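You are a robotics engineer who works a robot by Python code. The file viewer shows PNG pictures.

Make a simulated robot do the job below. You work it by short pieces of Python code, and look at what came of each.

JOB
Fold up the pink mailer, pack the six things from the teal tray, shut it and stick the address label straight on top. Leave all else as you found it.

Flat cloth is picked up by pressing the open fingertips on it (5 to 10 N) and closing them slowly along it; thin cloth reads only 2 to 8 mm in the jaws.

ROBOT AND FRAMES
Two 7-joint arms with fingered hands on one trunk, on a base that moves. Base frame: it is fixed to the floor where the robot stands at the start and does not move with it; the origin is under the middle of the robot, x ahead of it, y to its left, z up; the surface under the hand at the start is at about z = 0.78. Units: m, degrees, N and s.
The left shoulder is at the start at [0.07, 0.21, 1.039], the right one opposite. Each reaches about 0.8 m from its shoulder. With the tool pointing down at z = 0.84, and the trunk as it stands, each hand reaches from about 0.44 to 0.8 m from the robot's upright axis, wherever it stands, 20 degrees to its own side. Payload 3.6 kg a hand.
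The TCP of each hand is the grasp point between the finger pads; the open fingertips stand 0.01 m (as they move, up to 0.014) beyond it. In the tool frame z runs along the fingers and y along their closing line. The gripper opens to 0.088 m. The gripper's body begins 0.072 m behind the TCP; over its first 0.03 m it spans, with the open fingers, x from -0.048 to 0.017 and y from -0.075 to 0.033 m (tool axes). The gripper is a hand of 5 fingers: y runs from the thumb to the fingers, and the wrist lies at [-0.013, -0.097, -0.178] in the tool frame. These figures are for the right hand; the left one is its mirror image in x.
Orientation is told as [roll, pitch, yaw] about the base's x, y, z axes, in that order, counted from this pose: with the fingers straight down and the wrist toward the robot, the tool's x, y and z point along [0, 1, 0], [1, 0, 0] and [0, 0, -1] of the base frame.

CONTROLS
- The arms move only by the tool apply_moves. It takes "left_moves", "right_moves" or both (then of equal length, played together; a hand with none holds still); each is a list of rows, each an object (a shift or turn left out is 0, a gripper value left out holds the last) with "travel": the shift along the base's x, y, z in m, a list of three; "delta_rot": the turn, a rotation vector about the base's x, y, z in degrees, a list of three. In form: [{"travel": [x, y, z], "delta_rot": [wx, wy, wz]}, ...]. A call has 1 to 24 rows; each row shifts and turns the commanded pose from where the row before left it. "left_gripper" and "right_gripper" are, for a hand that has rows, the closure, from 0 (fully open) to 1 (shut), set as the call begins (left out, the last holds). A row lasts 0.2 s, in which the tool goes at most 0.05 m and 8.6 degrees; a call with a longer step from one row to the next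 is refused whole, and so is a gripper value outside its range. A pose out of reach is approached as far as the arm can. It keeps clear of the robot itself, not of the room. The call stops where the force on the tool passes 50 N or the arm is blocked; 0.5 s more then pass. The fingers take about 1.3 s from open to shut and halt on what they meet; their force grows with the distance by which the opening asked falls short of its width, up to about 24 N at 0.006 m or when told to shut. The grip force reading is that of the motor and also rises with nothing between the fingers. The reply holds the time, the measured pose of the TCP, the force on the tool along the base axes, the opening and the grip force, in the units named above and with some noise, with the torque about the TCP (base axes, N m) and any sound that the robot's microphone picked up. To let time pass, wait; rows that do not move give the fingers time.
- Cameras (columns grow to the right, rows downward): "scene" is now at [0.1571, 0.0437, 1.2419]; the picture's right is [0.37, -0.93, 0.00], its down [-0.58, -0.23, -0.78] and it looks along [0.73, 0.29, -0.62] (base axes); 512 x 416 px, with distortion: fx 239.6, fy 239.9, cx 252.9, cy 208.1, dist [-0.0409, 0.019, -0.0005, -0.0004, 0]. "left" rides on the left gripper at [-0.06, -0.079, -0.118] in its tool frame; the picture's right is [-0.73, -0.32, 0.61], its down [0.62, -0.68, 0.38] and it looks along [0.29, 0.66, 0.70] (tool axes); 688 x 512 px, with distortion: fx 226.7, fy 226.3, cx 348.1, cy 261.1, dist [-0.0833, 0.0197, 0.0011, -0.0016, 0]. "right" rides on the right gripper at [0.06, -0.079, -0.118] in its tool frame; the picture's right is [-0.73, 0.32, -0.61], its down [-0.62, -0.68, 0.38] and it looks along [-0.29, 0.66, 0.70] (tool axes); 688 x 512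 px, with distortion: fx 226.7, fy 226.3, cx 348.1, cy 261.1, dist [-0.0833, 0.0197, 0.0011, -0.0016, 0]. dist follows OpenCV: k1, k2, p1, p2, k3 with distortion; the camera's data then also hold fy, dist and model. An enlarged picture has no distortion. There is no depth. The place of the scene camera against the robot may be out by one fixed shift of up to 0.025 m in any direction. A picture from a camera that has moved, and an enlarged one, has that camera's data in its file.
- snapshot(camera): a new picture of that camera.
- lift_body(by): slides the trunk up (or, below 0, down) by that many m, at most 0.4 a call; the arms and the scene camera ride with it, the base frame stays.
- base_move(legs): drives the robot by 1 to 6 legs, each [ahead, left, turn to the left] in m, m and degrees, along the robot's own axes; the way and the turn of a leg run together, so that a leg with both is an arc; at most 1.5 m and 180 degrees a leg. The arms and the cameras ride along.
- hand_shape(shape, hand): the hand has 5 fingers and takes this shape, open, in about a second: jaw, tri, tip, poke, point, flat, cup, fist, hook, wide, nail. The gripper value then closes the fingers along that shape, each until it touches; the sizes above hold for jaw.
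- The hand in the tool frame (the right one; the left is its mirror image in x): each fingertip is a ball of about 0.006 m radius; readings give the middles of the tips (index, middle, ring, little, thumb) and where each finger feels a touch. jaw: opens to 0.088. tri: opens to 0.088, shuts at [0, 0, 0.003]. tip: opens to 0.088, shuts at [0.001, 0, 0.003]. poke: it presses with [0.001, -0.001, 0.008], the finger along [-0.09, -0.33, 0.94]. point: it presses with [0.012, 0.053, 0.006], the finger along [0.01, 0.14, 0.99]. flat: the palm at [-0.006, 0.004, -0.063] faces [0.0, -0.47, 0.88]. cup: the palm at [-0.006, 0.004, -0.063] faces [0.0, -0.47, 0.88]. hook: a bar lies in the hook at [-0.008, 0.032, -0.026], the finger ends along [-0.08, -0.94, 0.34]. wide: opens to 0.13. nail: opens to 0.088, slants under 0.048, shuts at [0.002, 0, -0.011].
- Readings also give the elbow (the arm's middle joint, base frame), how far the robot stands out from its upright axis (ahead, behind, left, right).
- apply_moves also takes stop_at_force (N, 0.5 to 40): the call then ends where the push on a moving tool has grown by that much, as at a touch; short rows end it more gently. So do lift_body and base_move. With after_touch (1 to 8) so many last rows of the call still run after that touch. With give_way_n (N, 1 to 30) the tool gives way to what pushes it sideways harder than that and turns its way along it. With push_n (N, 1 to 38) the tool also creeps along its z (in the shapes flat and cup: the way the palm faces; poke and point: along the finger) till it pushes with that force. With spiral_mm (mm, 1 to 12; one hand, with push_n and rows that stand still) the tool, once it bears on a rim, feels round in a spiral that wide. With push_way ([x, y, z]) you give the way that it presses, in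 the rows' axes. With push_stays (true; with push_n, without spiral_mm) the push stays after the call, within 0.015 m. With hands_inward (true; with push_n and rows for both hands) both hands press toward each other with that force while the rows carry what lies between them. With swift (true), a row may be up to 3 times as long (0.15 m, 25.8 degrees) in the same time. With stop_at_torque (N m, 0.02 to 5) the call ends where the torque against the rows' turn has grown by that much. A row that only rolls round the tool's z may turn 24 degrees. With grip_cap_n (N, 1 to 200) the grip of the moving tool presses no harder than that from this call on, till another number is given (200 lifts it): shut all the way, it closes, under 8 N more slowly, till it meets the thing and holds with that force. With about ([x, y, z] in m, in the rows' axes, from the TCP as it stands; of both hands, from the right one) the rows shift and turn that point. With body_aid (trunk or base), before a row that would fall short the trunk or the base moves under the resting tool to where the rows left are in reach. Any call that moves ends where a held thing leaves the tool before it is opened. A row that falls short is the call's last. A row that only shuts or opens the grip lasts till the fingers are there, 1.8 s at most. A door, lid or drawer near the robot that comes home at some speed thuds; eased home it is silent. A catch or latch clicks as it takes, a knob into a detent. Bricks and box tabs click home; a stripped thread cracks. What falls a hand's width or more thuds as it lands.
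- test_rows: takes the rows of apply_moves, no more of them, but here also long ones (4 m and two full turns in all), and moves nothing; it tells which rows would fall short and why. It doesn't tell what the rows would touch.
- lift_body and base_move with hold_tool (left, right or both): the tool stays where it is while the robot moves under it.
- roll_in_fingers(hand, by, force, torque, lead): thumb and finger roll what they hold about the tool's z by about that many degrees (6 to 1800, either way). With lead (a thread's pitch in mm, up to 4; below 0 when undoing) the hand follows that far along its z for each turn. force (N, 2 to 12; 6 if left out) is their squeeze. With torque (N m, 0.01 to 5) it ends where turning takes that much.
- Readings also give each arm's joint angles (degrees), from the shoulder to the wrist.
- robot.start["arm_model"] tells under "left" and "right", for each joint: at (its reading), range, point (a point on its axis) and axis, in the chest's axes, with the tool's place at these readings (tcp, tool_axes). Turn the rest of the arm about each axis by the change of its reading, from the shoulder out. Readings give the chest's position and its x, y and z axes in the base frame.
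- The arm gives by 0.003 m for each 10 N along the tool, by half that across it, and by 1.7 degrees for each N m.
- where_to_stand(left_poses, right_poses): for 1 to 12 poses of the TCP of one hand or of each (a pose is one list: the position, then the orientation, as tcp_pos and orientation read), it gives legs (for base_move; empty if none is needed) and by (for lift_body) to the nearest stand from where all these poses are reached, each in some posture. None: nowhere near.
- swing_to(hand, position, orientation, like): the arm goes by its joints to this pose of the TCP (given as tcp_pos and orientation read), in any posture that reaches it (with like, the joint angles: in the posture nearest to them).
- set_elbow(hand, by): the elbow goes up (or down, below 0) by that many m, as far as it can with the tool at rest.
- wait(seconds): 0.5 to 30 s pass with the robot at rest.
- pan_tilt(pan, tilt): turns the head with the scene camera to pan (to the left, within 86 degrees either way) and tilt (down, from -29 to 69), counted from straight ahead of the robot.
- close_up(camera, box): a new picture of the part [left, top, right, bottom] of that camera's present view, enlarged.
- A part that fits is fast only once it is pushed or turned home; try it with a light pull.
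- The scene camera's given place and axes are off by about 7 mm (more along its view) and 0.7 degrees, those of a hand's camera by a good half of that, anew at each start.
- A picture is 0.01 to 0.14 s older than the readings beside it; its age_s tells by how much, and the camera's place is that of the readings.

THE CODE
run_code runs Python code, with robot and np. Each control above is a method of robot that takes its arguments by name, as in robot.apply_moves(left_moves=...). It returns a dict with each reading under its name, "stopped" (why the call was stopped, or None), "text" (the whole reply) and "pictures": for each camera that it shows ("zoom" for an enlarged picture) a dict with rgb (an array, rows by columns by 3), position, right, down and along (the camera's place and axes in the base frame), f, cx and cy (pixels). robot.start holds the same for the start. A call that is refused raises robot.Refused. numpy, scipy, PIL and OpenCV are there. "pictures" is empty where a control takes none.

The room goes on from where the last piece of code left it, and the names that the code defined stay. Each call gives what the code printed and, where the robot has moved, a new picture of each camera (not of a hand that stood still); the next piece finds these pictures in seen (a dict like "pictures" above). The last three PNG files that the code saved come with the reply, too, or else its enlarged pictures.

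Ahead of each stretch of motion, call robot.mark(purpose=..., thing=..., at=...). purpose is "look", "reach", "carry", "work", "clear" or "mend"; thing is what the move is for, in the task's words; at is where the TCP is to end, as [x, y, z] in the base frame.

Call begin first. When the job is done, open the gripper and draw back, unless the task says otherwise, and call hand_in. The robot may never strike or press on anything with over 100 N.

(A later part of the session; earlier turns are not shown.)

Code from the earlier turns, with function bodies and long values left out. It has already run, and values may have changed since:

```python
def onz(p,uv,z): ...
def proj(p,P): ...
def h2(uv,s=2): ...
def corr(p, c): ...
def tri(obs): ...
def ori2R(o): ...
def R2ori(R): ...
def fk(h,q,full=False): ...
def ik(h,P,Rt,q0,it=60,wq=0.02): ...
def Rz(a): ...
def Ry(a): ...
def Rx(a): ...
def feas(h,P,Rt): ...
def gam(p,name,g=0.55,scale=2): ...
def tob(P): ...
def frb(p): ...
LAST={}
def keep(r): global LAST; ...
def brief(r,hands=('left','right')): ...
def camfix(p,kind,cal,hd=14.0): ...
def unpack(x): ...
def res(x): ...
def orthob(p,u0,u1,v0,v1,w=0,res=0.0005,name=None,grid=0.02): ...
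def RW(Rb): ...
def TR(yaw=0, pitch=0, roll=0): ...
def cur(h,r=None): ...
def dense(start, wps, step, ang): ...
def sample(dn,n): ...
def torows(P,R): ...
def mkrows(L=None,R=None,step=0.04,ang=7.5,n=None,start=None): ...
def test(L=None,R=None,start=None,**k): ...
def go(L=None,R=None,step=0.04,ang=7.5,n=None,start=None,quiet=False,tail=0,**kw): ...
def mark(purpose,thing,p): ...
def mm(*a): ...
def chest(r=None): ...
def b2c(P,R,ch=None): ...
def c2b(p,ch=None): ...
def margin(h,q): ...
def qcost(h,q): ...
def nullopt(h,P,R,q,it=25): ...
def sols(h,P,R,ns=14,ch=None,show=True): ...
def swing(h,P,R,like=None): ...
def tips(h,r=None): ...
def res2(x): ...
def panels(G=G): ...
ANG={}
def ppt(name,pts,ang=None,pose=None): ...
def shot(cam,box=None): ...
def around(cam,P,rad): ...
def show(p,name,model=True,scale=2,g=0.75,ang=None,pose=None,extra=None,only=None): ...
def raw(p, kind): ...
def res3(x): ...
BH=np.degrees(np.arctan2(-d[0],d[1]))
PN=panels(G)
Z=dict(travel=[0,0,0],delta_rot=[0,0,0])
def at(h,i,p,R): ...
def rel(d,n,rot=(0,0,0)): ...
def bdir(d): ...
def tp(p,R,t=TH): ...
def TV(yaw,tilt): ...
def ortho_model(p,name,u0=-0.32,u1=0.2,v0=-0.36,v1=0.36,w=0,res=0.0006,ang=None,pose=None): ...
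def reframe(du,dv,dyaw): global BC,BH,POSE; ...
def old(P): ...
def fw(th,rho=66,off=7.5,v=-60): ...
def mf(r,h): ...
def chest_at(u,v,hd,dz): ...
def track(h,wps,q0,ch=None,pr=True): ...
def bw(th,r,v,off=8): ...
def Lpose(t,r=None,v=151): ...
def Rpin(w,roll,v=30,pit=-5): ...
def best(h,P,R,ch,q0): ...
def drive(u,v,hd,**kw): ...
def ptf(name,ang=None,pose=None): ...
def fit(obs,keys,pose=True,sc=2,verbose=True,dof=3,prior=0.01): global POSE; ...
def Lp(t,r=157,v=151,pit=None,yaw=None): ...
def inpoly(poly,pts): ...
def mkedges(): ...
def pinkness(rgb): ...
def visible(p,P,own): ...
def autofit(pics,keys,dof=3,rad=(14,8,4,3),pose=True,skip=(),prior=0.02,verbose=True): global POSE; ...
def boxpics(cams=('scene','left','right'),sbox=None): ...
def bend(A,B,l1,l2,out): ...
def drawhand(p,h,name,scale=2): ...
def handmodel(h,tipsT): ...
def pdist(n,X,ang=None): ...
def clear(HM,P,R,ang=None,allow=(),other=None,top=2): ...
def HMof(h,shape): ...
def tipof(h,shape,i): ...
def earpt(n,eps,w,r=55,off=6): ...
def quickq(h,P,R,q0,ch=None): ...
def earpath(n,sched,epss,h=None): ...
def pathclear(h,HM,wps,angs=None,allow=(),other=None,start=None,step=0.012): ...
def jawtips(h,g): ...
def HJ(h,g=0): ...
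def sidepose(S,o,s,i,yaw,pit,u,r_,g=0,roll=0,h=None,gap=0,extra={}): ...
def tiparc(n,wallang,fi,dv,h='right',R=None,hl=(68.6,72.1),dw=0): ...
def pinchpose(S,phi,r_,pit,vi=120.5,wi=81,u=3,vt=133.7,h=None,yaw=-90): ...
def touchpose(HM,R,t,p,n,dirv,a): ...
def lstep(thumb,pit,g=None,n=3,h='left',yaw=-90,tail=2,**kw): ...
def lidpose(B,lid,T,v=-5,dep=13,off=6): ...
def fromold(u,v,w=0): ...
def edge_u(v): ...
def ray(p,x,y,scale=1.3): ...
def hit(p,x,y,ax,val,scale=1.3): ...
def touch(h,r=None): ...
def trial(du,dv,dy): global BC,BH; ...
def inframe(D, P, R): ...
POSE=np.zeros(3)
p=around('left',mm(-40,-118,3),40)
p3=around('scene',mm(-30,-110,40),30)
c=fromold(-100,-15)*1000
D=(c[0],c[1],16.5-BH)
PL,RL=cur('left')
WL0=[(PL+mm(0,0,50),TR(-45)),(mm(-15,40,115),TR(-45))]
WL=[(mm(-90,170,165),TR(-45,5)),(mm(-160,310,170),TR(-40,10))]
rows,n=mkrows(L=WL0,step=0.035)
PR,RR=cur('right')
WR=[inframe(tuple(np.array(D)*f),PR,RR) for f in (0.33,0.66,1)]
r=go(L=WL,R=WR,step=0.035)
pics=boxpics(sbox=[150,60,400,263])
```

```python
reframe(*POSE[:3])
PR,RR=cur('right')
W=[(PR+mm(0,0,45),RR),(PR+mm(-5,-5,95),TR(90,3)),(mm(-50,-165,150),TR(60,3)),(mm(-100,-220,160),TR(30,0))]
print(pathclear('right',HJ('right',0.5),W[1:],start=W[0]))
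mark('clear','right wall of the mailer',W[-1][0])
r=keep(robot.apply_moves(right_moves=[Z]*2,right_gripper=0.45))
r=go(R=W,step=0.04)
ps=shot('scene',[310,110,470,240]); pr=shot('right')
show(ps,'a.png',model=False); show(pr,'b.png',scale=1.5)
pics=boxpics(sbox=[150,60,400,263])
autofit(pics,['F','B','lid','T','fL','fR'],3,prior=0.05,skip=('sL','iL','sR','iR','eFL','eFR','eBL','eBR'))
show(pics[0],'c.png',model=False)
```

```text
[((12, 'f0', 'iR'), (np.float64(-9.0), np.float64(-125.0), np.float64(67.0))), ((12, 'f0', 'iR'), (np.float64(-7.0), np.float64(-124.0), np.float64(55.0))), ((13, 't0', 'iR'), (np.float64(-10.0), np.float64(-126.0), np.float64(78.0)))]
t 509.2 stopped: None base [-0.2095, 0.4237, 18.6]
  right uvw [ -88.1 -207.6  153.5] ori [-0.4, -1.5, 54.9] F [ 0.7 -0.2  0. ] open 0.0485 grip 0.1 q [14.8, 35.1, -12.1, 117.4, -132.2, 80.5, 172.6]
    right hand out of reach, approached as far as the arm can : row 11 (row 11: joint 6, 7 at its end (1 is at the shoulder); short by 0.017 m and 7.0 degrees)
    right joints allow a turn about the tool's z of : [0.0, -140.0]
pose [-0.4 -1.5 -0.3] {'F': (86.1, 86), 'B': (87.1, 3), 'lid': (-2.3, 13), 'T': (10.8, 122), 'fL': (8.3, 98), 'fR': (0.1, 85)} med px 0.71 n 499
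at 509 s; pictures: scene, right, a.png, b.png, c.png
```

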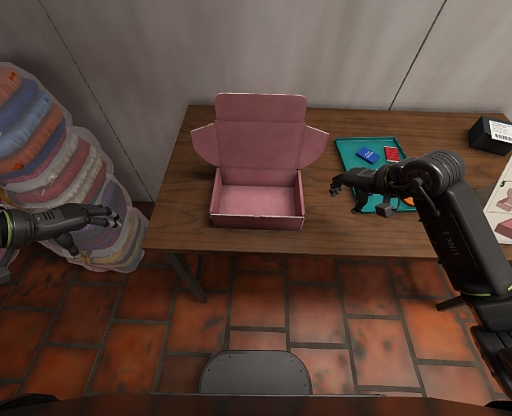

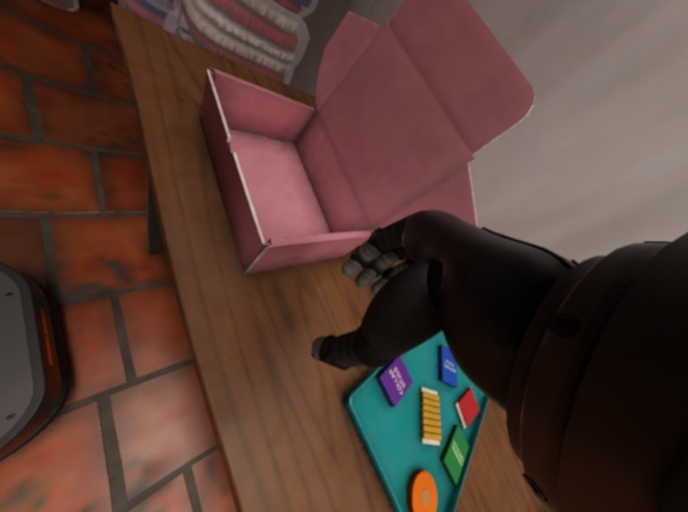

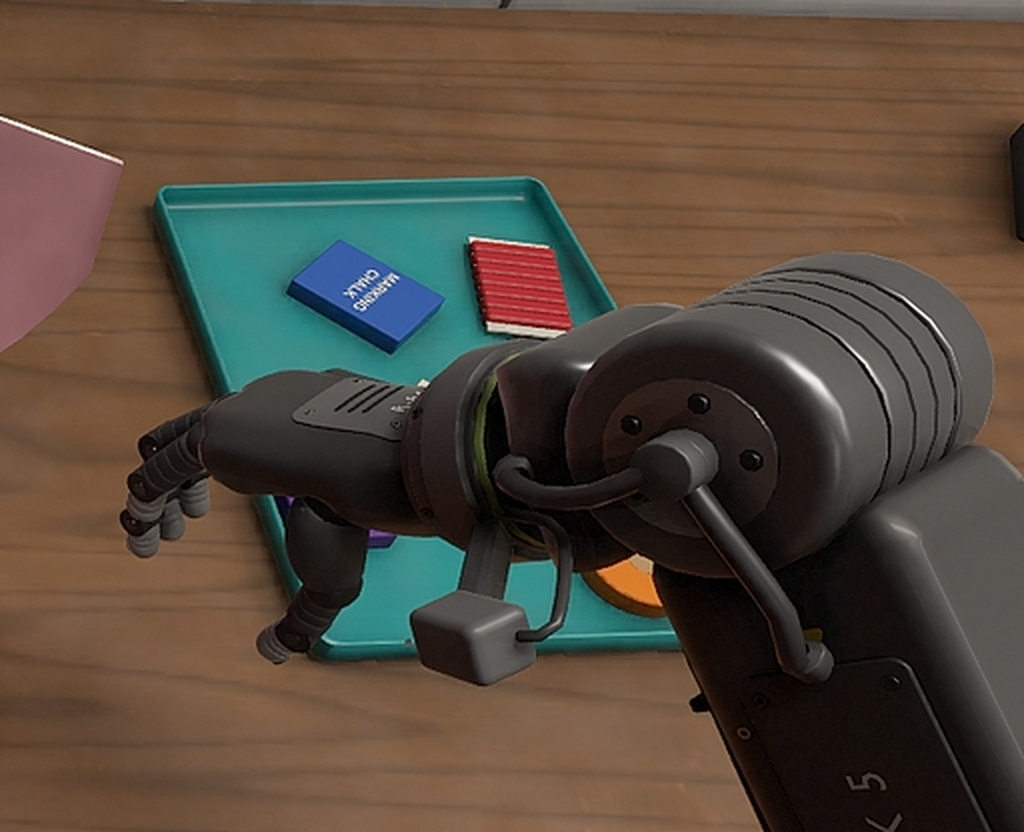

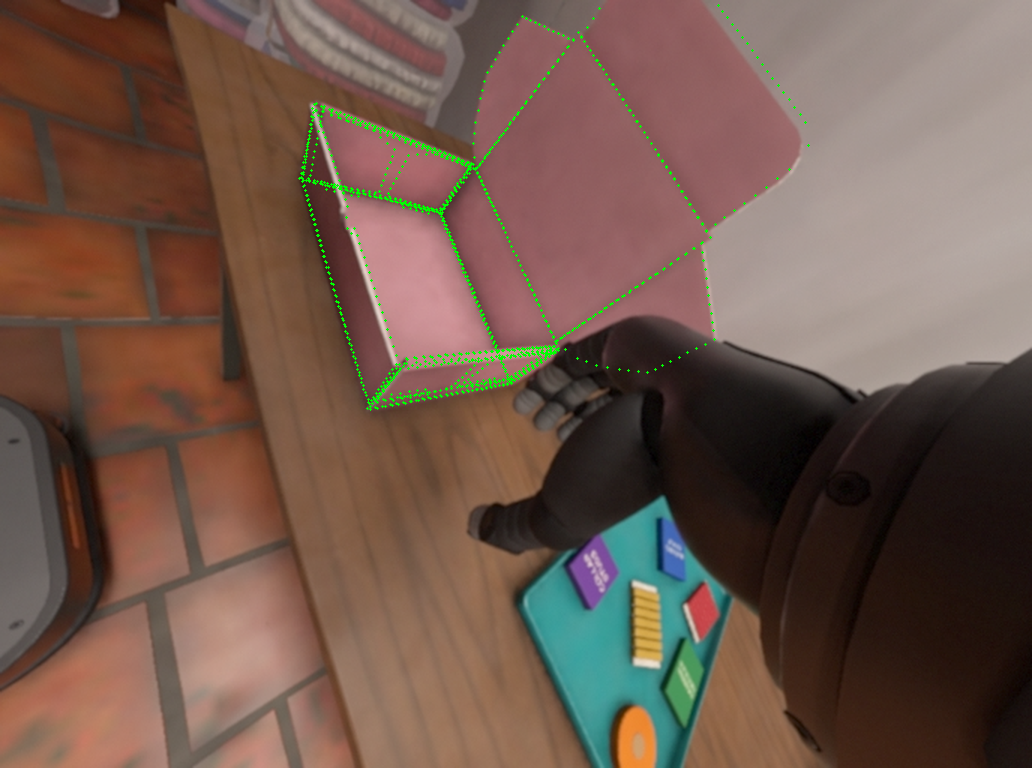

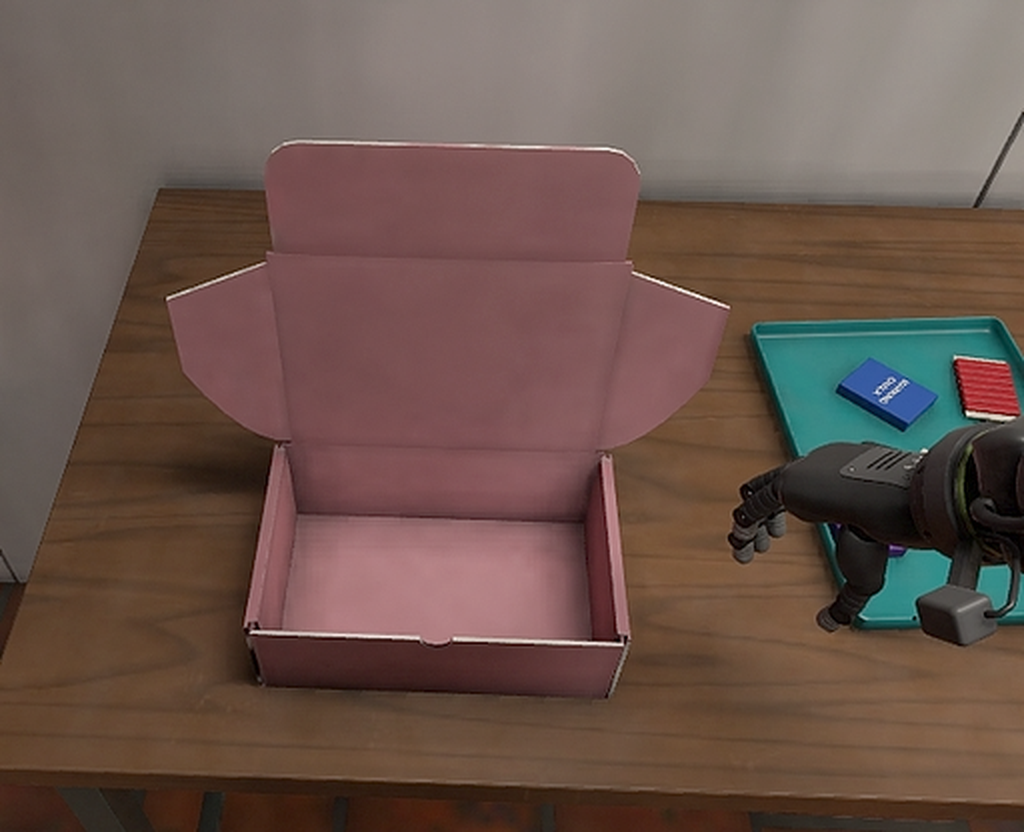

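```python
reframe(*POSE[:3]); ANG.update(F=86,B=87,lid=-1,T=8,fL=7,fR=0)
pr1=shot('right',[355,335,505,447]); show(pr1,'a.png',model=False,scale=1.5,g=0.7)
pr2=shot('right',[375,410,505,507]); show(pr2,'b.png',model=False,scale=1.5,g=0.7)
pl1=around('left',fromold(60,-450),40); show(pl1,'c.png',model=False,scale=1.5,g=0.7)
print(robot.start['arm_model']['right']['range'])
print('robot',tob(np.array([-0.2095,0.4237,0.78]))*1000,BH)
```

```text
[[-66.0, 170.0], [-23.0, 147.0], [-147.0, 147.0], [2.0, 144.0], [-164.0, 164.0], [-81.0, 81.0], [-172.0, 172.0]]
robot [-573.77119017  -17.84670427   -2.7392644 ] 16.704728281154505
at 509 s; pictures: a.png, b.png, c.png
```

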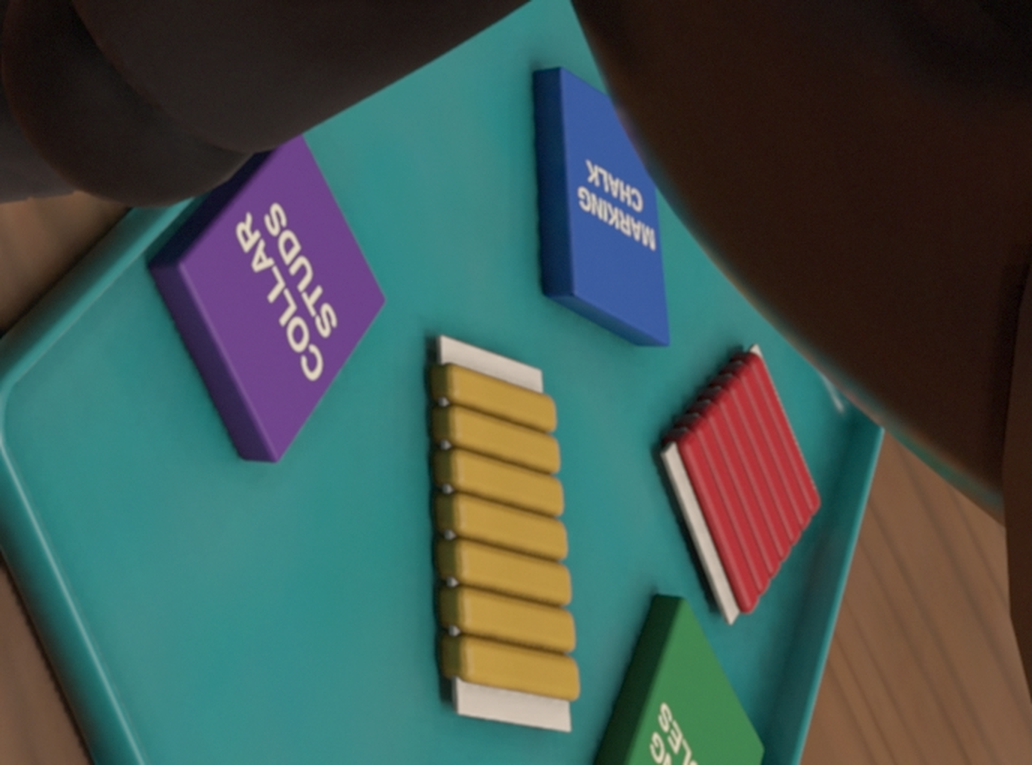

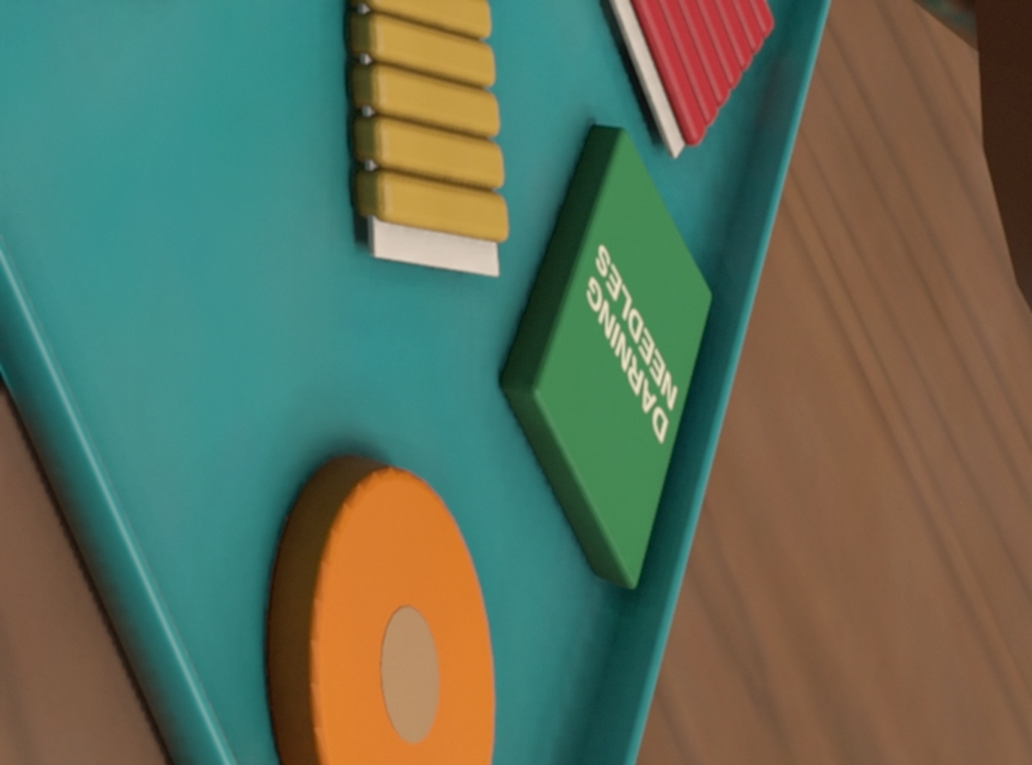

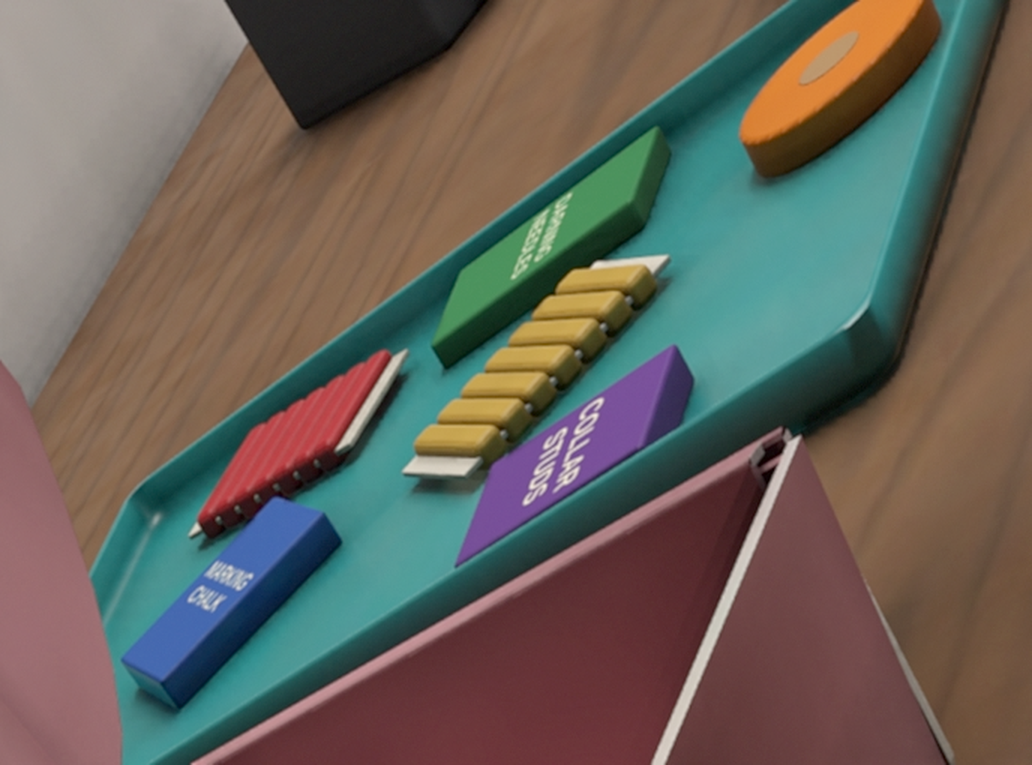

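```python
def tri2(obs):
    A=np.zeros((3,3));b=np.zeros(3);L=[]
    for p,x,y,sc in obs:
        o,d=ray(p,x,y,sc);M=np.eye(3)-np.outer(d,d);A+=M;b+=M@o;L.append((o,M))
    X=np.linalg.solve(A,b);return X.round(1),round(max(np.linalg.norm(M@(X-o)) for o,M in L),1)
s=1.5
T={'purple':[[(pr1,384,299,s),(pl1,495,463,s)],[(pr1,276,461,s),(pl1,675,346,s)],[(pr1,300,133,s),(pl1,456,565,s)]],
'blue':[[(pr1,559,68,s),(pl1,163,683,s),(ps,289,284,2)],[(pr1,574,291,s),(pl1,322,511,s),(ps,396,342,2)],[(pr1,668,345,s),(pl1,275,498,s),(ps,445,299,2)],[(pl1,123,658,s),(ps,339,240,2)]],
'green':[[(pr2,624,128,s),(pl1,432,343,s)],[(pr2,711,293,s),(pl1,459,271,s)],[(pr2,635,588,s),(pl1,657,127,s)],[(pr2,535,394,s),(pl1,631,199,s)]],
'red':[[(pr1,678,436,s),(pl1,337,445,s),(ps,487,321,2)],[(pr1,753,355,s),(pl1,201,520,s),(ps,471,243,2)],[(pr1,821,503,s),(pl1,253,428,s),(ps,551,249,2)],[(pr1,751,612,s),(pl1,388,352,s),(ps,571,327,2)]],
'orange':[[(pr2,410,675,s),(pl1,829,58,s)]]}
for k,v in T.items(): print(k,[tri2(o) for o in v])
print('heights'); 
for nm,p,top,bot in [('purple',pr1,(276,461),(243,458)),('blue',pr1,(574,291),(544,293)),('green',pr2,(535,394),(500,380)),('blueL',pl1,(163,683),(178,708)),('purpleL',pl1,(675,346),(694,380)),('greenL',pl1,(631,199),(646,229))]:
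    B=hit(p,*bot,2,0,1.5);o,d=ray(p,*top,1.5);t=((B-o)[:2]@d[:2])/(d[:2]@d[:2]);print(nm,B,(o+d*t).round(1))
for nm,p,pts,w_ in [('purple',pr1,[(300,133),(384,299),(276,461),(180,262)],14),('yellow',pr1,[(449,365),(554,397),(578,699),(465,676)],8),('red',pr1,[(678,436),(753,355),(821,503),(751,612)],8)]:
    print(nm,[hit(p,*q,2,w_,1.5).tolist() for q in pts])
```

```text
purple [(array([ 112.7, -361. ,   15. ]), np.float64(1.5)), (array([  56. , -368. ,   13.9]), np.float64(1.6)), (array([ 109.6, -315.3,   13.5]), np.float64(1.7))]
blue [(array([ 241.7, -353.3,   13. ]), np.float64(2.9)), (array([ 194. , -401.9,   14.7]), np.float64(2.9)), (array([ 231.7, -439.2,   13.4]), np.float64(2.9)), (array([ 279. , -389.6,   14.2]), np.float64(1.9))]
green [(array([ 185.7, -483.6,   12.7]), np.float64(1.7)), (array([ 191.5, -527.5,   12.7]), np.float64(2.0)), (array([ 118.2, -535.8,   12.2]), np.float64(1.7)), (array([ 112.4, -491.8,   12.5]), np.float64(1.8))]
red [(array([ 217.1, -459.7,   10.9]), np.float64(2.4)), (array([ 283.3, -470.3,   10.6]), np.float64(2.6)), (array([ 277.8, -515.1,   12.5]), np.float64(2.4)), (array([ 214.6, -507.8,   10.6]), np.float64(2.3))]
orange [(array([  43.9, -488.6,   15.3]), np.float64(1.7))]
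heights
purple [  57.3 -369.9    0. ] [  57.2 -370.    10.3]
blue [ 199.1 -405.4    0. ] [ 199.3 -405.1   10.2]
green [ 114.9 -494.6    0. ] [ 114.3 -495.2    8.6]
blueL [ 256.8 -367.4    0. ] [ 256.2 -367.9    9.2]
purpleL [  63.5 -380.     0. ] [  63.6 -379.9   10.5]
greenL [ 120.7 -504.4    0. ] [ 120.5 -504.5    9.7]
purple [[106.6, -314.9, 14.0], [111.6, -361.2, 14.0], [53.7, -367.7, 14.0], [49.0, -319.5, 14.0]]
yellow [[132.8, -390.1, 8.0], [170.9, -420.4, 8.0], [127.2, -471.8, 8.0], [91.1, -441.3, 8.0]]
red [[221.7, -461.3, 8.0], [285.1, -471.8, 8.0], [284.1, -519.8, 8.0], [218.0, -510.6, 8.0]]
at 509 s; pictures: none, as the robot has not moved
```

```python
print('rim R',[hit(pr2,*q,2,17,1.5).tolist() for q in [(832,0),(745,330),(638,765)]],[hit(pr1,*q,2,17,1.5).tolist() for q in [(882,432),(800,765)]])
print('rim F',[hit(pr2,*q,2,17,1.5).tolist() for q in [(0,245),(230,765)]],[hit(pr1,*q,2,17,1.5).tolist() for q in [(5,400),(135,765)]])
print('rim L',[hit(pr1,*q,2,17,1.5).tolist() for q in [(15,375),(160,225)]], [hit(ps,*q,2,17,2).tolist() for q in [(160,188),(537,179),(320,645),(672,636)]])
print(LAST['chest position'])
```

```text
rim R [[306.2, -525.4, 17.0], [188.6, -534.3, 17.0], [88.9, -543.9, 17.0]] [[327.9, -522.0, 17.0], [194.4, -534.6, 17.0]]
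rim F [[-12.3, -373.5, 17.0], [-5.4, -461.0, 17.0]] [[-12.5, -315.8, 17.0], [-13.7, -383.7, 17.0]]
rim L [[-8.1, -313.4, 17.0], [44.7, -308.8, 17.0]] [[315.7, -289.3, 17.0], [334.3, -522.0, 17.0], [-18.9, -312.5, 17.0], [-6.7, -483.7, 17.0]]
[-0.2085, 0.4249, 1.2282]
at 509 s; pictures: none, as the robot has not moved
```

```python
print('red card',[hit(pr1,*q,2,7,1.5).tolist() for q in [(662,453),(731,622),(757,345)]],[hit(ps,*q,2,7,2).tolist() for q in [(487,331),(469,238),(549,245)]])
print('yellow card',[hit(pr1,*q,2,7,1.5).tolist() for q in [(442,337),(541,371),(570,730),(457,713)]])
poses={'purple':(mm(81,-341,12),TR(6)),'blue45':(mm(237,-396,12),TR(45)),'blue-45':(mm(237,-396,12),TR(-45)),'green':(mm(152,-505,12),TR(6)),'red':(mm(249,-489,12),TR(-8)),'yel-40':(mm(130,-431,12),TR(-40)),'yel50':(mm(130,-431,12),TR(50)),'orange':(mm(44,-489,12),TR(10)),
'pL':(mm(5,72,10),TR(0)),'pLhi':(mm(-5,72,125),TR(0)),'pR':(mm(5,-60,10),TR(0)),'pRhi':(mm(-5,-60,125),TR(0))}
import time
q0=np.array([20,30,-30,95,10,-45,10.])
for st in [(-380,-120,0,-0.10),(-400,-120,0,-0.12),(-400,-160,10,-0.12),(-400,-100,-12,-0.12),(-420,-140,0,-0.15),(-400,-200,20,-0.12)]:
    ch=chest_at(*st);out=[]
    for k,(P,R) in poses.items():
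        q=quickq('right',P,R,q0,ch)
        out.append((k,None if q is None else int(margin('right',q).min()),None if q is None else int(margin('right',q).argmin()+1)))
    print(st,out)
```

```text
red card [[211.3, -460.2, 7.0], [207.6, -506.6, 7.0], [292.4, -472.4, 7.0]] [[210.6, -461.3, 7.0], [290.1, -473.1, 7.0], [285.9, -519.5, 7.0]]
yellow card [[136.1, -384.4, 7.0], [171.6, -413.5, 7.0], [120.6, -474.8, 7.0], [84.6, -445.3, 7.0]]
(-380, -120, 0, -0.1) [('purple', 10, 6), ('blue45', 29, 6), ('blue-45', 3, 6), ('green', 31, 6), ('red', 22, 6), ('yel-40', None, None), ('yel50', 33, 6), ('orange', 25, 4), ('pL', None, None), ('pLhi', None, None), ('pR', None, None), ('pRhi', None, None)]
(-400, -120, 0, -0.12) [('purple', 10, 6), ('blue45', 26, 6), ('blue-45', 3, 6), ('green', 28, 6), ('red', 21, 6), ('yel-40', None, None), ('yel50', 29, 6), ('orange', 27, 4), ('pL', None, None), ('pLhi', None, None), ('pR', None, None), ('pRhi', None, None)]
(-400, -160, 10, -0.12) [('purple', 9, 6), ('blue45', 29, 6), ('blue-45', 3, 6), ('green', 33, 6), ('red', 18, 6), ('yel-40', None, None), ('yel50', 35, 6), ('orange', 17, 4), ('pL', None, None), ('pLhi', None, None), ('pR', None, None), ('pRhi', None, None)]
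(-400, -100, -12, -0.12) [('purple', 11, 6), ('blue45', 23, 6), ('blue-45', 3, 6), ('green', 25, 6), ('red', 26, 6), ('yel-40', None, None), ('yel50', 24, 6), ('orange', 27, 6), ('pL', None, None), ('pLhi', None, None), ('pR', None, None), ('pRhi', None, None)]
(-420, -140, 0, -0.15) [('purple', 10, 6), ('blue45', 23, 6), ('blue-45', 3, 6), ('green', 21, 6), ('red', 17, 6), ('yel-40', None, None), ('yel50', 24, 6), ('orange', 26, 4), ('pL', None, None), ('pLhi', None, None), ('pR', None, None), ('pRhi', None, None)]
(-400, -200, 20, -0.12) [('purple', 8, 6), ('blue45', 34, 6), ('blue-45', 3, 6), ('green', 21, 6), ('red', 18, 6), ('yel-40', None, None), ('yel50', 33, 4), ('orange', 10, 4), ('pL', None, None), ('pLhi', None, None), ('pR', None, None), ('pRhi', None, None)]
at 509 s; pictures: none, as the robot has not moved
```

```python
poses={'purple':(mm(81,-341,12),TR(6)),'purpleHi':(mm(81,-341,70),TR(12)),'blue45':(mm(237,-396,12),TR(45)),'green':(mm(152,-505,12),TR(6)),'red':(mm(249,-489,12),TR(-8)),'yel50':(mm(130,-431,12),TR(50)),'orange':(mm(44,-489,12),TR(30)),
'pL':(mm(22,50,10),TR(90)),'pLhi':(mm(0,50,115),TR(88)),'pR':(mm(-30,-45,10),TR(90)),'pRhi':(mm(-30,-45,115),TR(88)),'mid':(mm(-20,-200,125),TR(60))}
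for st in [(-400,-120,0,-0.12),(-400,-120,0,-0.04),(-420,-140,0,-0.10),(-400,-160,0,-0.06),(-420,-170,5,-0.10),(-430,-180,0,-0.14)]:
    ch=chest_at(*st);out=[]
    for k,(P,R) in poses.items():
        q=quickq('right',P,R,q0 if P[1]<-0.3 else np.array([50,30,-80,90,40,-40,20.]),ch)
        out.append((k,None if q is None else (int(margin('right',q).min()),int(margin('right',q).argmin()+1))))
    print(st,out)
for P in [(25,52),(22,45),(-30,52),(25,-45),(-30,-45),(-30,-55),(0,0)]:
    print(P,clear(HJ('right',0),mm(*P,10),TR(90),allow=[(n,'base') for n in ['t0','t1','t2','t3','t4']],top=3))
```

```text
(-400, -120, 0, -0.12) [('purple', (10, 6)), ('purpleHi', (11, 6)), ('blue45', (26, 6)), ('green', (28, 6)), ('red', (21, 6)), ('yel50', (29, 6)), ('orange', (34, 4)), ('pL', (27, 2)), ('pLhi', (29, 2)), ('pR', (31, 6)), ('pRhi', (27, 4)), ('mid', (7, 4))]
(-400, -120, 0, -0.04) [('purple', (17, 6)), ('purpleHi', (14, 6)), ('blue45', (34, 6)), ('green', (38, 6)), ('red', (32, 6)), ('yel50', (36, 6)), ('orange', (42, 4)), ('pL', (25, 2)), ('pLhi', (29, 2)), ('pR', (34, 6)), ('pRhi', (31, 4)), ('mid', (11, 4))]
(-420, -140, 0, -0.1) [('purple', (9, 6)), ('purpleHi', (11, 6)), ('blue45', (28, 6)), ('green', (28, 6)), ('red', (24, 6)), ('yel50', (30, 6)), ('orange', (37, 4)), ('pL', (22, 2)), ('pLhi', (25, 2)), ('pR', (34, 6)), ('pRhi', (30, 6)), ('mid', (13, 4))]
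(-400, -160, 0, -0.06) [('purple', (9, 6)), ('purpleHi', (10, 6)), ('blue45', (33, 6)), ('green', (31, 6)), ('red', (26, 6)), ('yel50', (37, 6)), ('orange', (35, 4)), ('pL', (18, 2)), ('pLhi', (21, 2)), ('pR', (34, 6)), ('pRhi', (31, 6)), ('mid', (11, 4))]
(-420, -170, 5, -0.1) [('purple', (9, 6)), ('purpleHi', (10, 6)), ('blue45', (29, 6)), ('green', (27, 6)), ('red', (20, 6)), ('yel50', (33, 6)), ('orange', (30, 4)), ('pL', (23, 2)), ('pLhi', (26, 2)), ('pR', (33, 6)), ('pRhi', (32, 6)), ('mid', (10, 4))]
(-430, -180, 0, -0.14) [('purple', (10, 6)), ('purpleHi', (11, 6)), ('blue45', (25, 6)), ('green', (19, 6)), ('red', (16, 6)), ('yel50', (25, 6)), ('orange', (31, 4)), ('pL', (14, 2)), ('pLhi', (17, 2)), ('pR', (33, 6)), ('pRhi', (29, 6)), ('mid', (16, 4))]
(25, 52) [(1, 'wrist', 'lid'), (3, 'f1', 'iL'), (7, 'f1', 'eBL')]
(22, 45) [(4, 'wrist', 'lid'), (10, 'f1', 'iL'), (14, 'f1', 'eBL')]
(-30, 52) [(3, 'f1', 'iL'), (7, 'f1', 'eFL'), (10, 'f1', 'oL')]
(25, -45) [(1, 'wrist', 'fR'), (6, 'wrist', 'lid'), (13, 'palm', 'B')]
(-30, -45) [(16, 't4', 'iR'), (17, 'f0', 'base'), (20, 't4', 'eFR')]
(-30, -55) [(6, 't4', 'iR'), (10, 't4', 'eFR'), (13, 't4', 'oR')]
(0, 0) [(17, 'f0', 'base'), (26, 'wrist', 'lid'), (29, 'wrist', 'fR')]
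at 509 s; pictures: none, as the robot has not moved
```

```python
ch=chest_at(-410,-125,0,0);out=[]
poses['pL']=(mm(20,45,10),TR(80))
for k,(P,R) in poses.items():
    q=quickq('right',P,R,q0 if P[1]<-0.3 else np.array([50,30,-80,90,40,-40,20.]),ch)
    out.append((k,None if q is None else (int(margin('right',q).min()),int(margin('right',q).argmin()+1))))
print(out)
if all(o[1] is not None and o[1][0]>8 for o in out):
    mark('reach','things in the teal tray',mm(76,-315,153))
    r=drive(-410,-125,0); brief(r)
    pics=boxpics(sbox=[80,90,330,293])
    autofit(pics,['F','B','lid','T','fL','fR'],3,prior=0.05,skip=('sL','iL','sR','iR','eFL','eFR','eBL','eBR'))
    show(pics[0],'a.png'); show(pics[2],'b.png',scale=1.5)
```

```text
[('purple', (23, 6)), ('purpleHi', (19, 6)), ('blue45', (27, 4)), ('green', (43, 6)), ('red', (40, 6)), ('yel50', (38, 6)), ('orange', (50, 4)), ('pL', (24, 2)), ('pLhi', (27, 2)), ('pR', (37, 6)), ('pRhi', (33, 6)), ('mid', (17, 4))]
robot at [-407. -126.] -0.5 None
t 511.7 stopped: None base [-0.0186, 0.3684, 16.2]
  left uvw [-33.2 205.7 165.6] ori [-0.4, -10.1, -29.7] F [-0.8 -0.3  0.5] open 0.0851 grip 0.0 q [38.0, 101.5, -70.0, 122.8, 128.4, -20.1, -60.3]
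  right uvw [  74.7 -333.3  152.3] ori [-0.4, -1.4, 52.9] F [-0.6  0.5 -0.1] open 0.0485 grip 0.0 q [14.9, 35.1, -12.2, 117.3, -132.2, 80.7, 172.5]
pose [-0.  -0.8 -0.2] {'F': (86.3, 63), 'B': (86.8, 3), 'lid': (-0.3, 7), 'T': (5.4, 75), 'fL': (6.5, 50), 'fR': (-2.2, 96)} med px 0.6 n 341
at 512 s; pictures: scene, right, left, a.png, b.png
```

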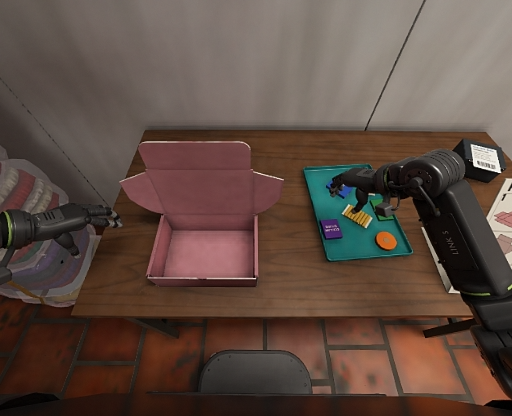

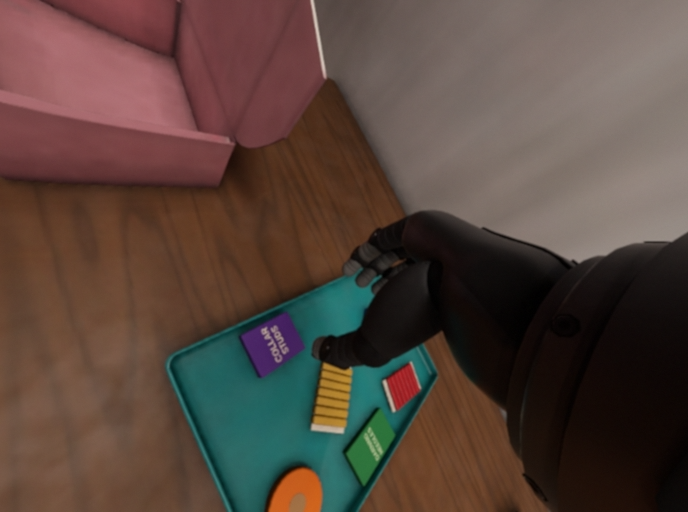

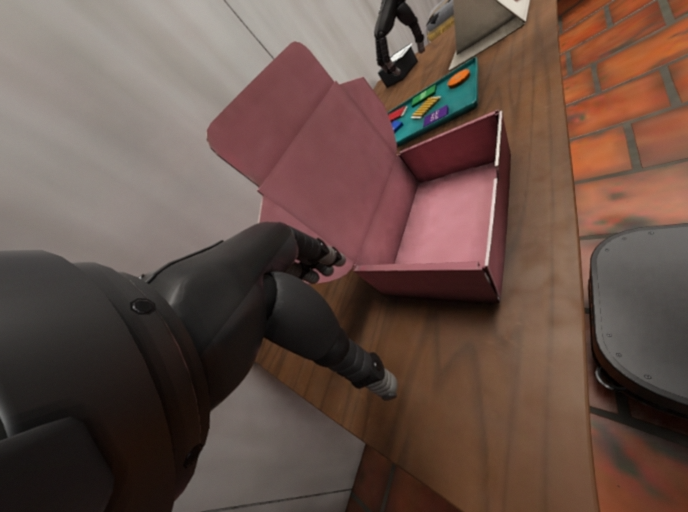

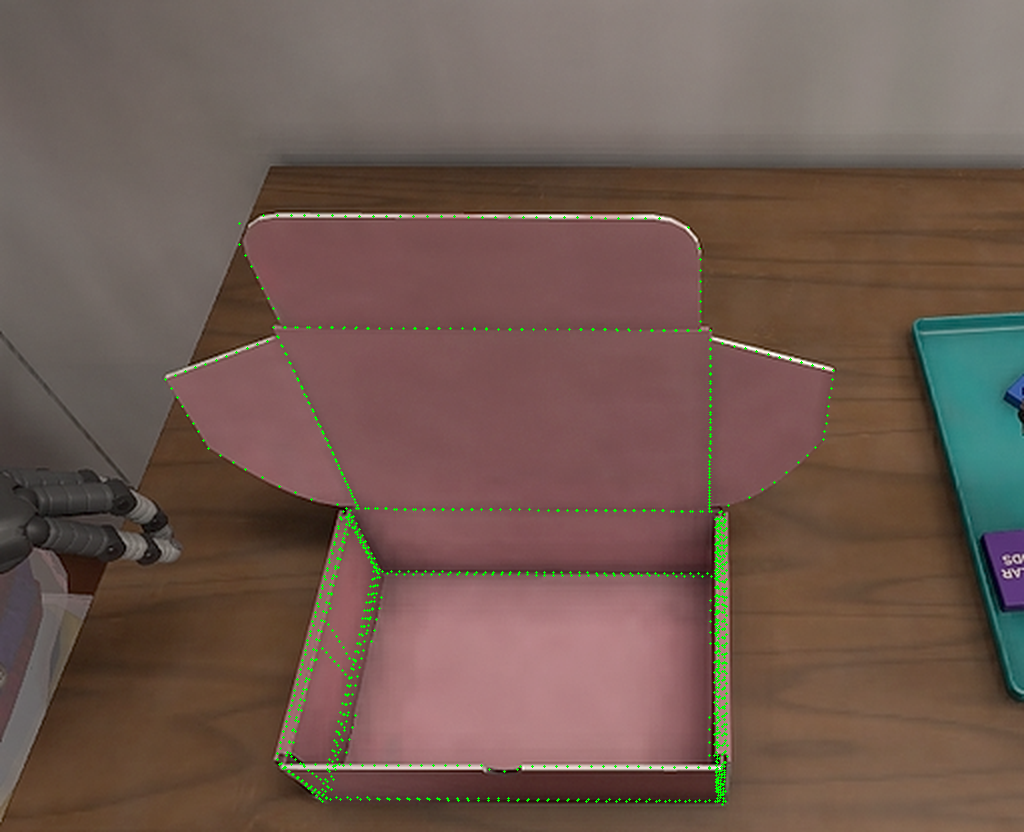

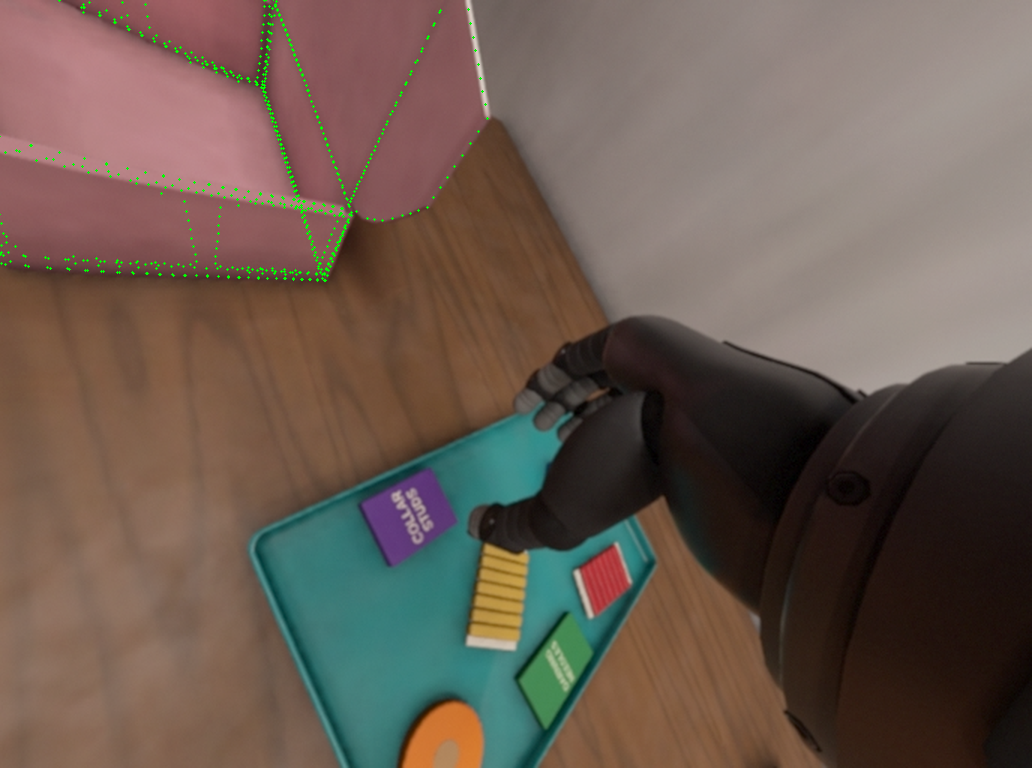

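```python
POSE=np.zeros(3)
pr3=shot('right',[300,345,450,457]); show(pr3,'a.png',model=False,scale=1.5,g=0.7)
pr4=shot('right',[225,295,345,384]); show(pr4,'b.png',model=False,scale=1.5,g=0.7)
ps2=shot('scene',[300,160,420,260]); show(ps2,'c.png',model=False,scale=2)
import io,contextlib
def tst(**k):
    b=io.StringIO()
    with contextlib.redirect_stdout(b): test(**k)
    return b.getvalue().split('\n')[0][:260]
chk=[(mm(237,-396,12),TR(45)),(mm(200,-396,80),TR(30)),(mm(81,-341,70),TR(0))]
for nm,W in {'direct':[(mm(230,-396,80),TR(45))],
 'a':[(mm(150,-350,140),TR(55,25)),(mm(225,-385,120),TR(40,35)),(mm(240,-396,100),TR(15,25)),(mm(237,-396,70),TR(15,0))],
 'b':[(mm(150,-350,140),TR(55,25)),(mm(235,-385,130),TR(35,48)),(mm(250,-396,110),TR(5,40)),(mm(237,-396,70),TR(10,0))],
 'c':[(mm(170,-350,130),TR(60,10)),(mm(235,-385,100),TR(40,25)),(mm(237,-396,70),TR(10,10))],
 'd':[(mm(200,-380,110),TR(45,10)),(mm(237,-396,70),TR(10,20))]}.items():
    print(nm,tst(R=W+chk))
```

```text
direct right hand would fall short: row 4 (row 4: joint 5, 7 at its end (1 is at the shoulder); short by 0.043 m and 10.0 degrees; another posture of the arm reaches the last pose; with body_aid the robot looks for a place from which the rows are in reach)
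a right hand would fall short: row 7 (row 7: joint 5, 7 at its end (1 is at the shoulder); short by 0.043 m and 11.0 degrees; another posture of the arm reaches the last pose; with body_aid the robot looks for a place from which the rows are in reach)
b right hand would fall short: row 7 (row 7: joint 5, 6, 7 at its end (1 is at the shoulder); short by 0.043 m and 11.0 degrees; another posture of the arm reaches the last pose; with body_aid the robot looks for a place from which the rows are in reach)
c right hand would fall short: row 6 (row 6: joint 5, 7 at its end (1 is at the shoulder); short by 0.042 m and 11.0 degrees; another posture of the arm reaches the last pose; with body_aid the robot looks for a place from which the rows are in reach)
d right hand would fall short: row 5 (row 5: joint 5, 6, 7 at its end (1 is at the shoulder); short by 0.044 m and 11.0 degrees; another posture of the arm reaches the last pose; with body_aid the robot looks for a place from which the rows are in reach)
at 512 s; pictures: scene, a.png, b.png, c.png
```

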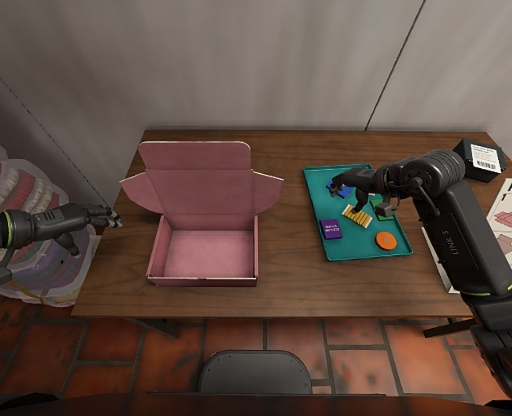

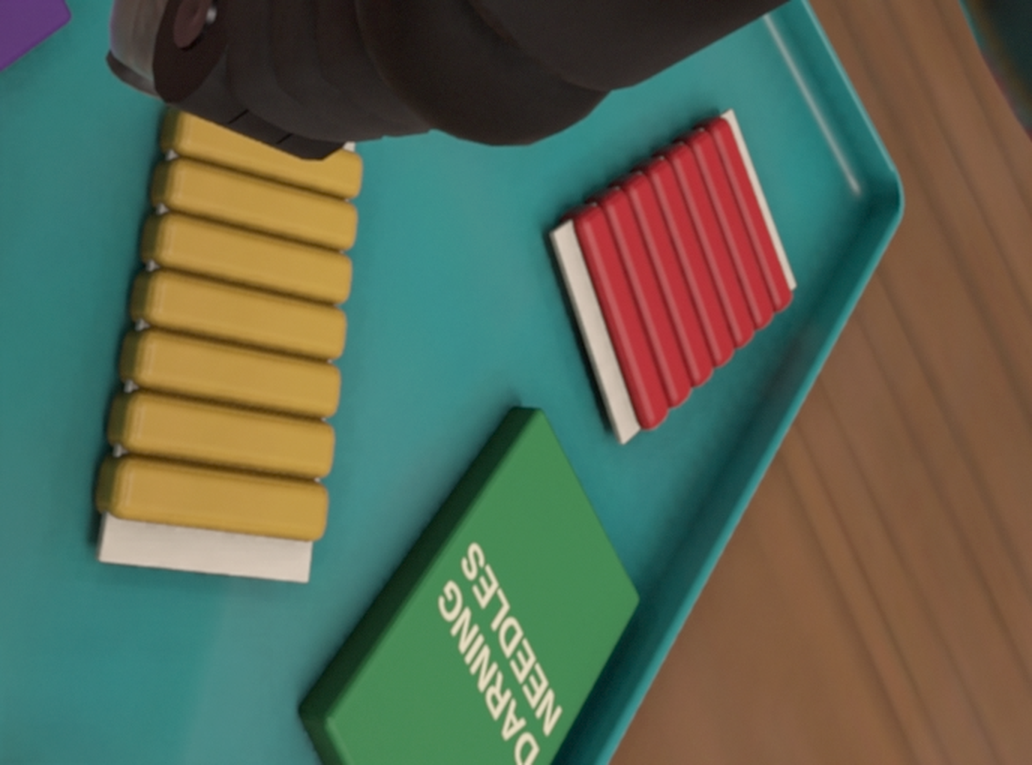

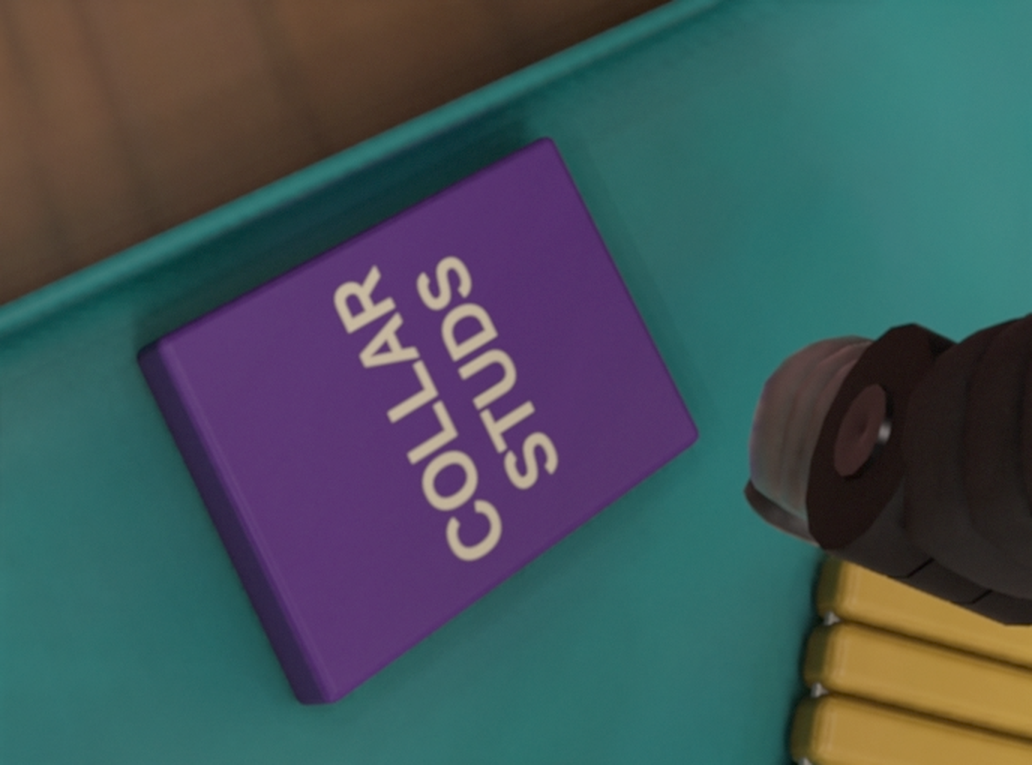

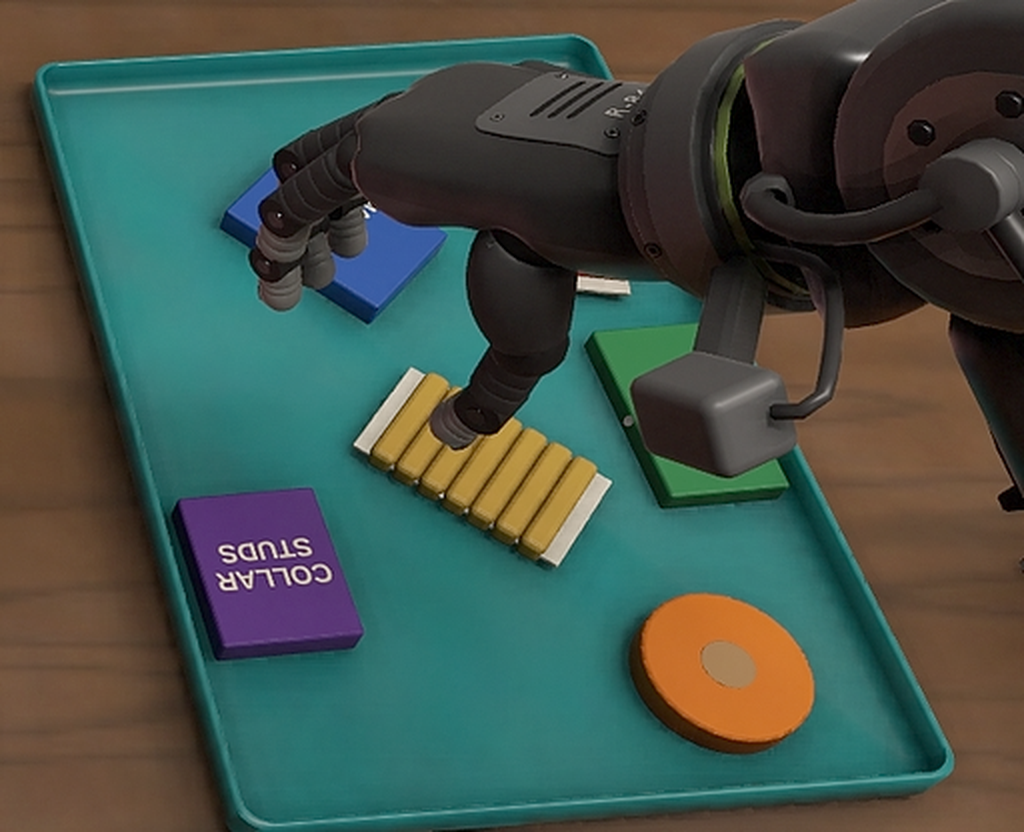

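```python
qn=np.array(LAST['right_joint angles'])
for P,R in [(mm(237,-396,110),TR(45)),(mm(200,-380,130),TR(45,15))]:
    qt=quickq('right',P,R,np.array([30,30,-50,70,20,-30,20.])); print('target',qt.round(0))
    for f in np.linspace(0,1,9):
        p,Rr,pp,ax=fk('right',qn+(qt-qn)*f,True)
        print(round(f,2),(c2b(p)*1000).round(0),'wrist',(c2b(pp[5])*1000).round(0),'elbow',(c2b(pp[3])*1000).round(0))
```

```text
target [ 65.  40. -73.  56.  98. -50. -42.]
0.0 [  72. -334.  154.] wrist [  -3. -403.  329.] elbow [-246. -510.  207.]
0.12 [  84. -247.  186.] wrist [  28. -393.  316.] elbow [-222. -510.  218.]
0.25 [ 111. -199.  243.] wrist [  56. -385.  303.] elbow [-199. -510.  231.]
0.38 [ 168. -199.  290.] wrist [  82. -383.  291.] elbow [-178. -510.  247.]
0.5 [ 243. -238.  294.] wrist [ 106. -386.  281.] elbow [-159. -510.  264.]
0.62 [ 301. -296.  248.] wrist [ 127. -397.  275.] elbow [-142. -511.  283.]
0.75 [ 314. -352.  177.] wrist [ 147. -415.  273.] elbow [-128. -512.  303.]
0.88 [ 284. -387.  122.] wrist [ 164. -441.  276.] elbow [-116. -513.  325.]
1.0 [ 237. -396.  110.] wrist [ 177. -474.  288.] elbow [-106. -515.  347.]
target [ 45.  49. -50.  78.  94. -42. -41.]
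0.0 [  72. -334.  154.] wrist [  -3. -403.  329.] elbow [-246. -510.  207.]
0.12 [  76. -259.  190.] wrist [  16. -402.  321.] elbow [-233. -516.  218.]
0.25 [  92. -219.  251.] wrist [  34. -404.  312.] elbow [-220. -522.  229.]
0.38 [ 134. -224.  308.] wrist [  51. -409.  304.] elbow [-209. -528.  241.]
0.5 [ 196. -265.  328.] wrist [  66. -417.  296.] elbow [-199. -534.  253.]
0.62 [ 251. -320.  296.] wrist [  80. -429.  289.] elbow [-190. -540.  266.]
0.75 [ 270. -366.  229.] wrist [  92. -445.  283.] elbow [-183. -545.  279.]
0.88 [ 248. -385.  162.] wrist [ 102. -464.  279.] elbow [-177. -551.  293.]
1.0 [ 200. -380.  130.] wrist [ 110. -488.  277.] elbow [-172. -557.  306.]
at 512 s; pictures: none, as the robot has not moved
```

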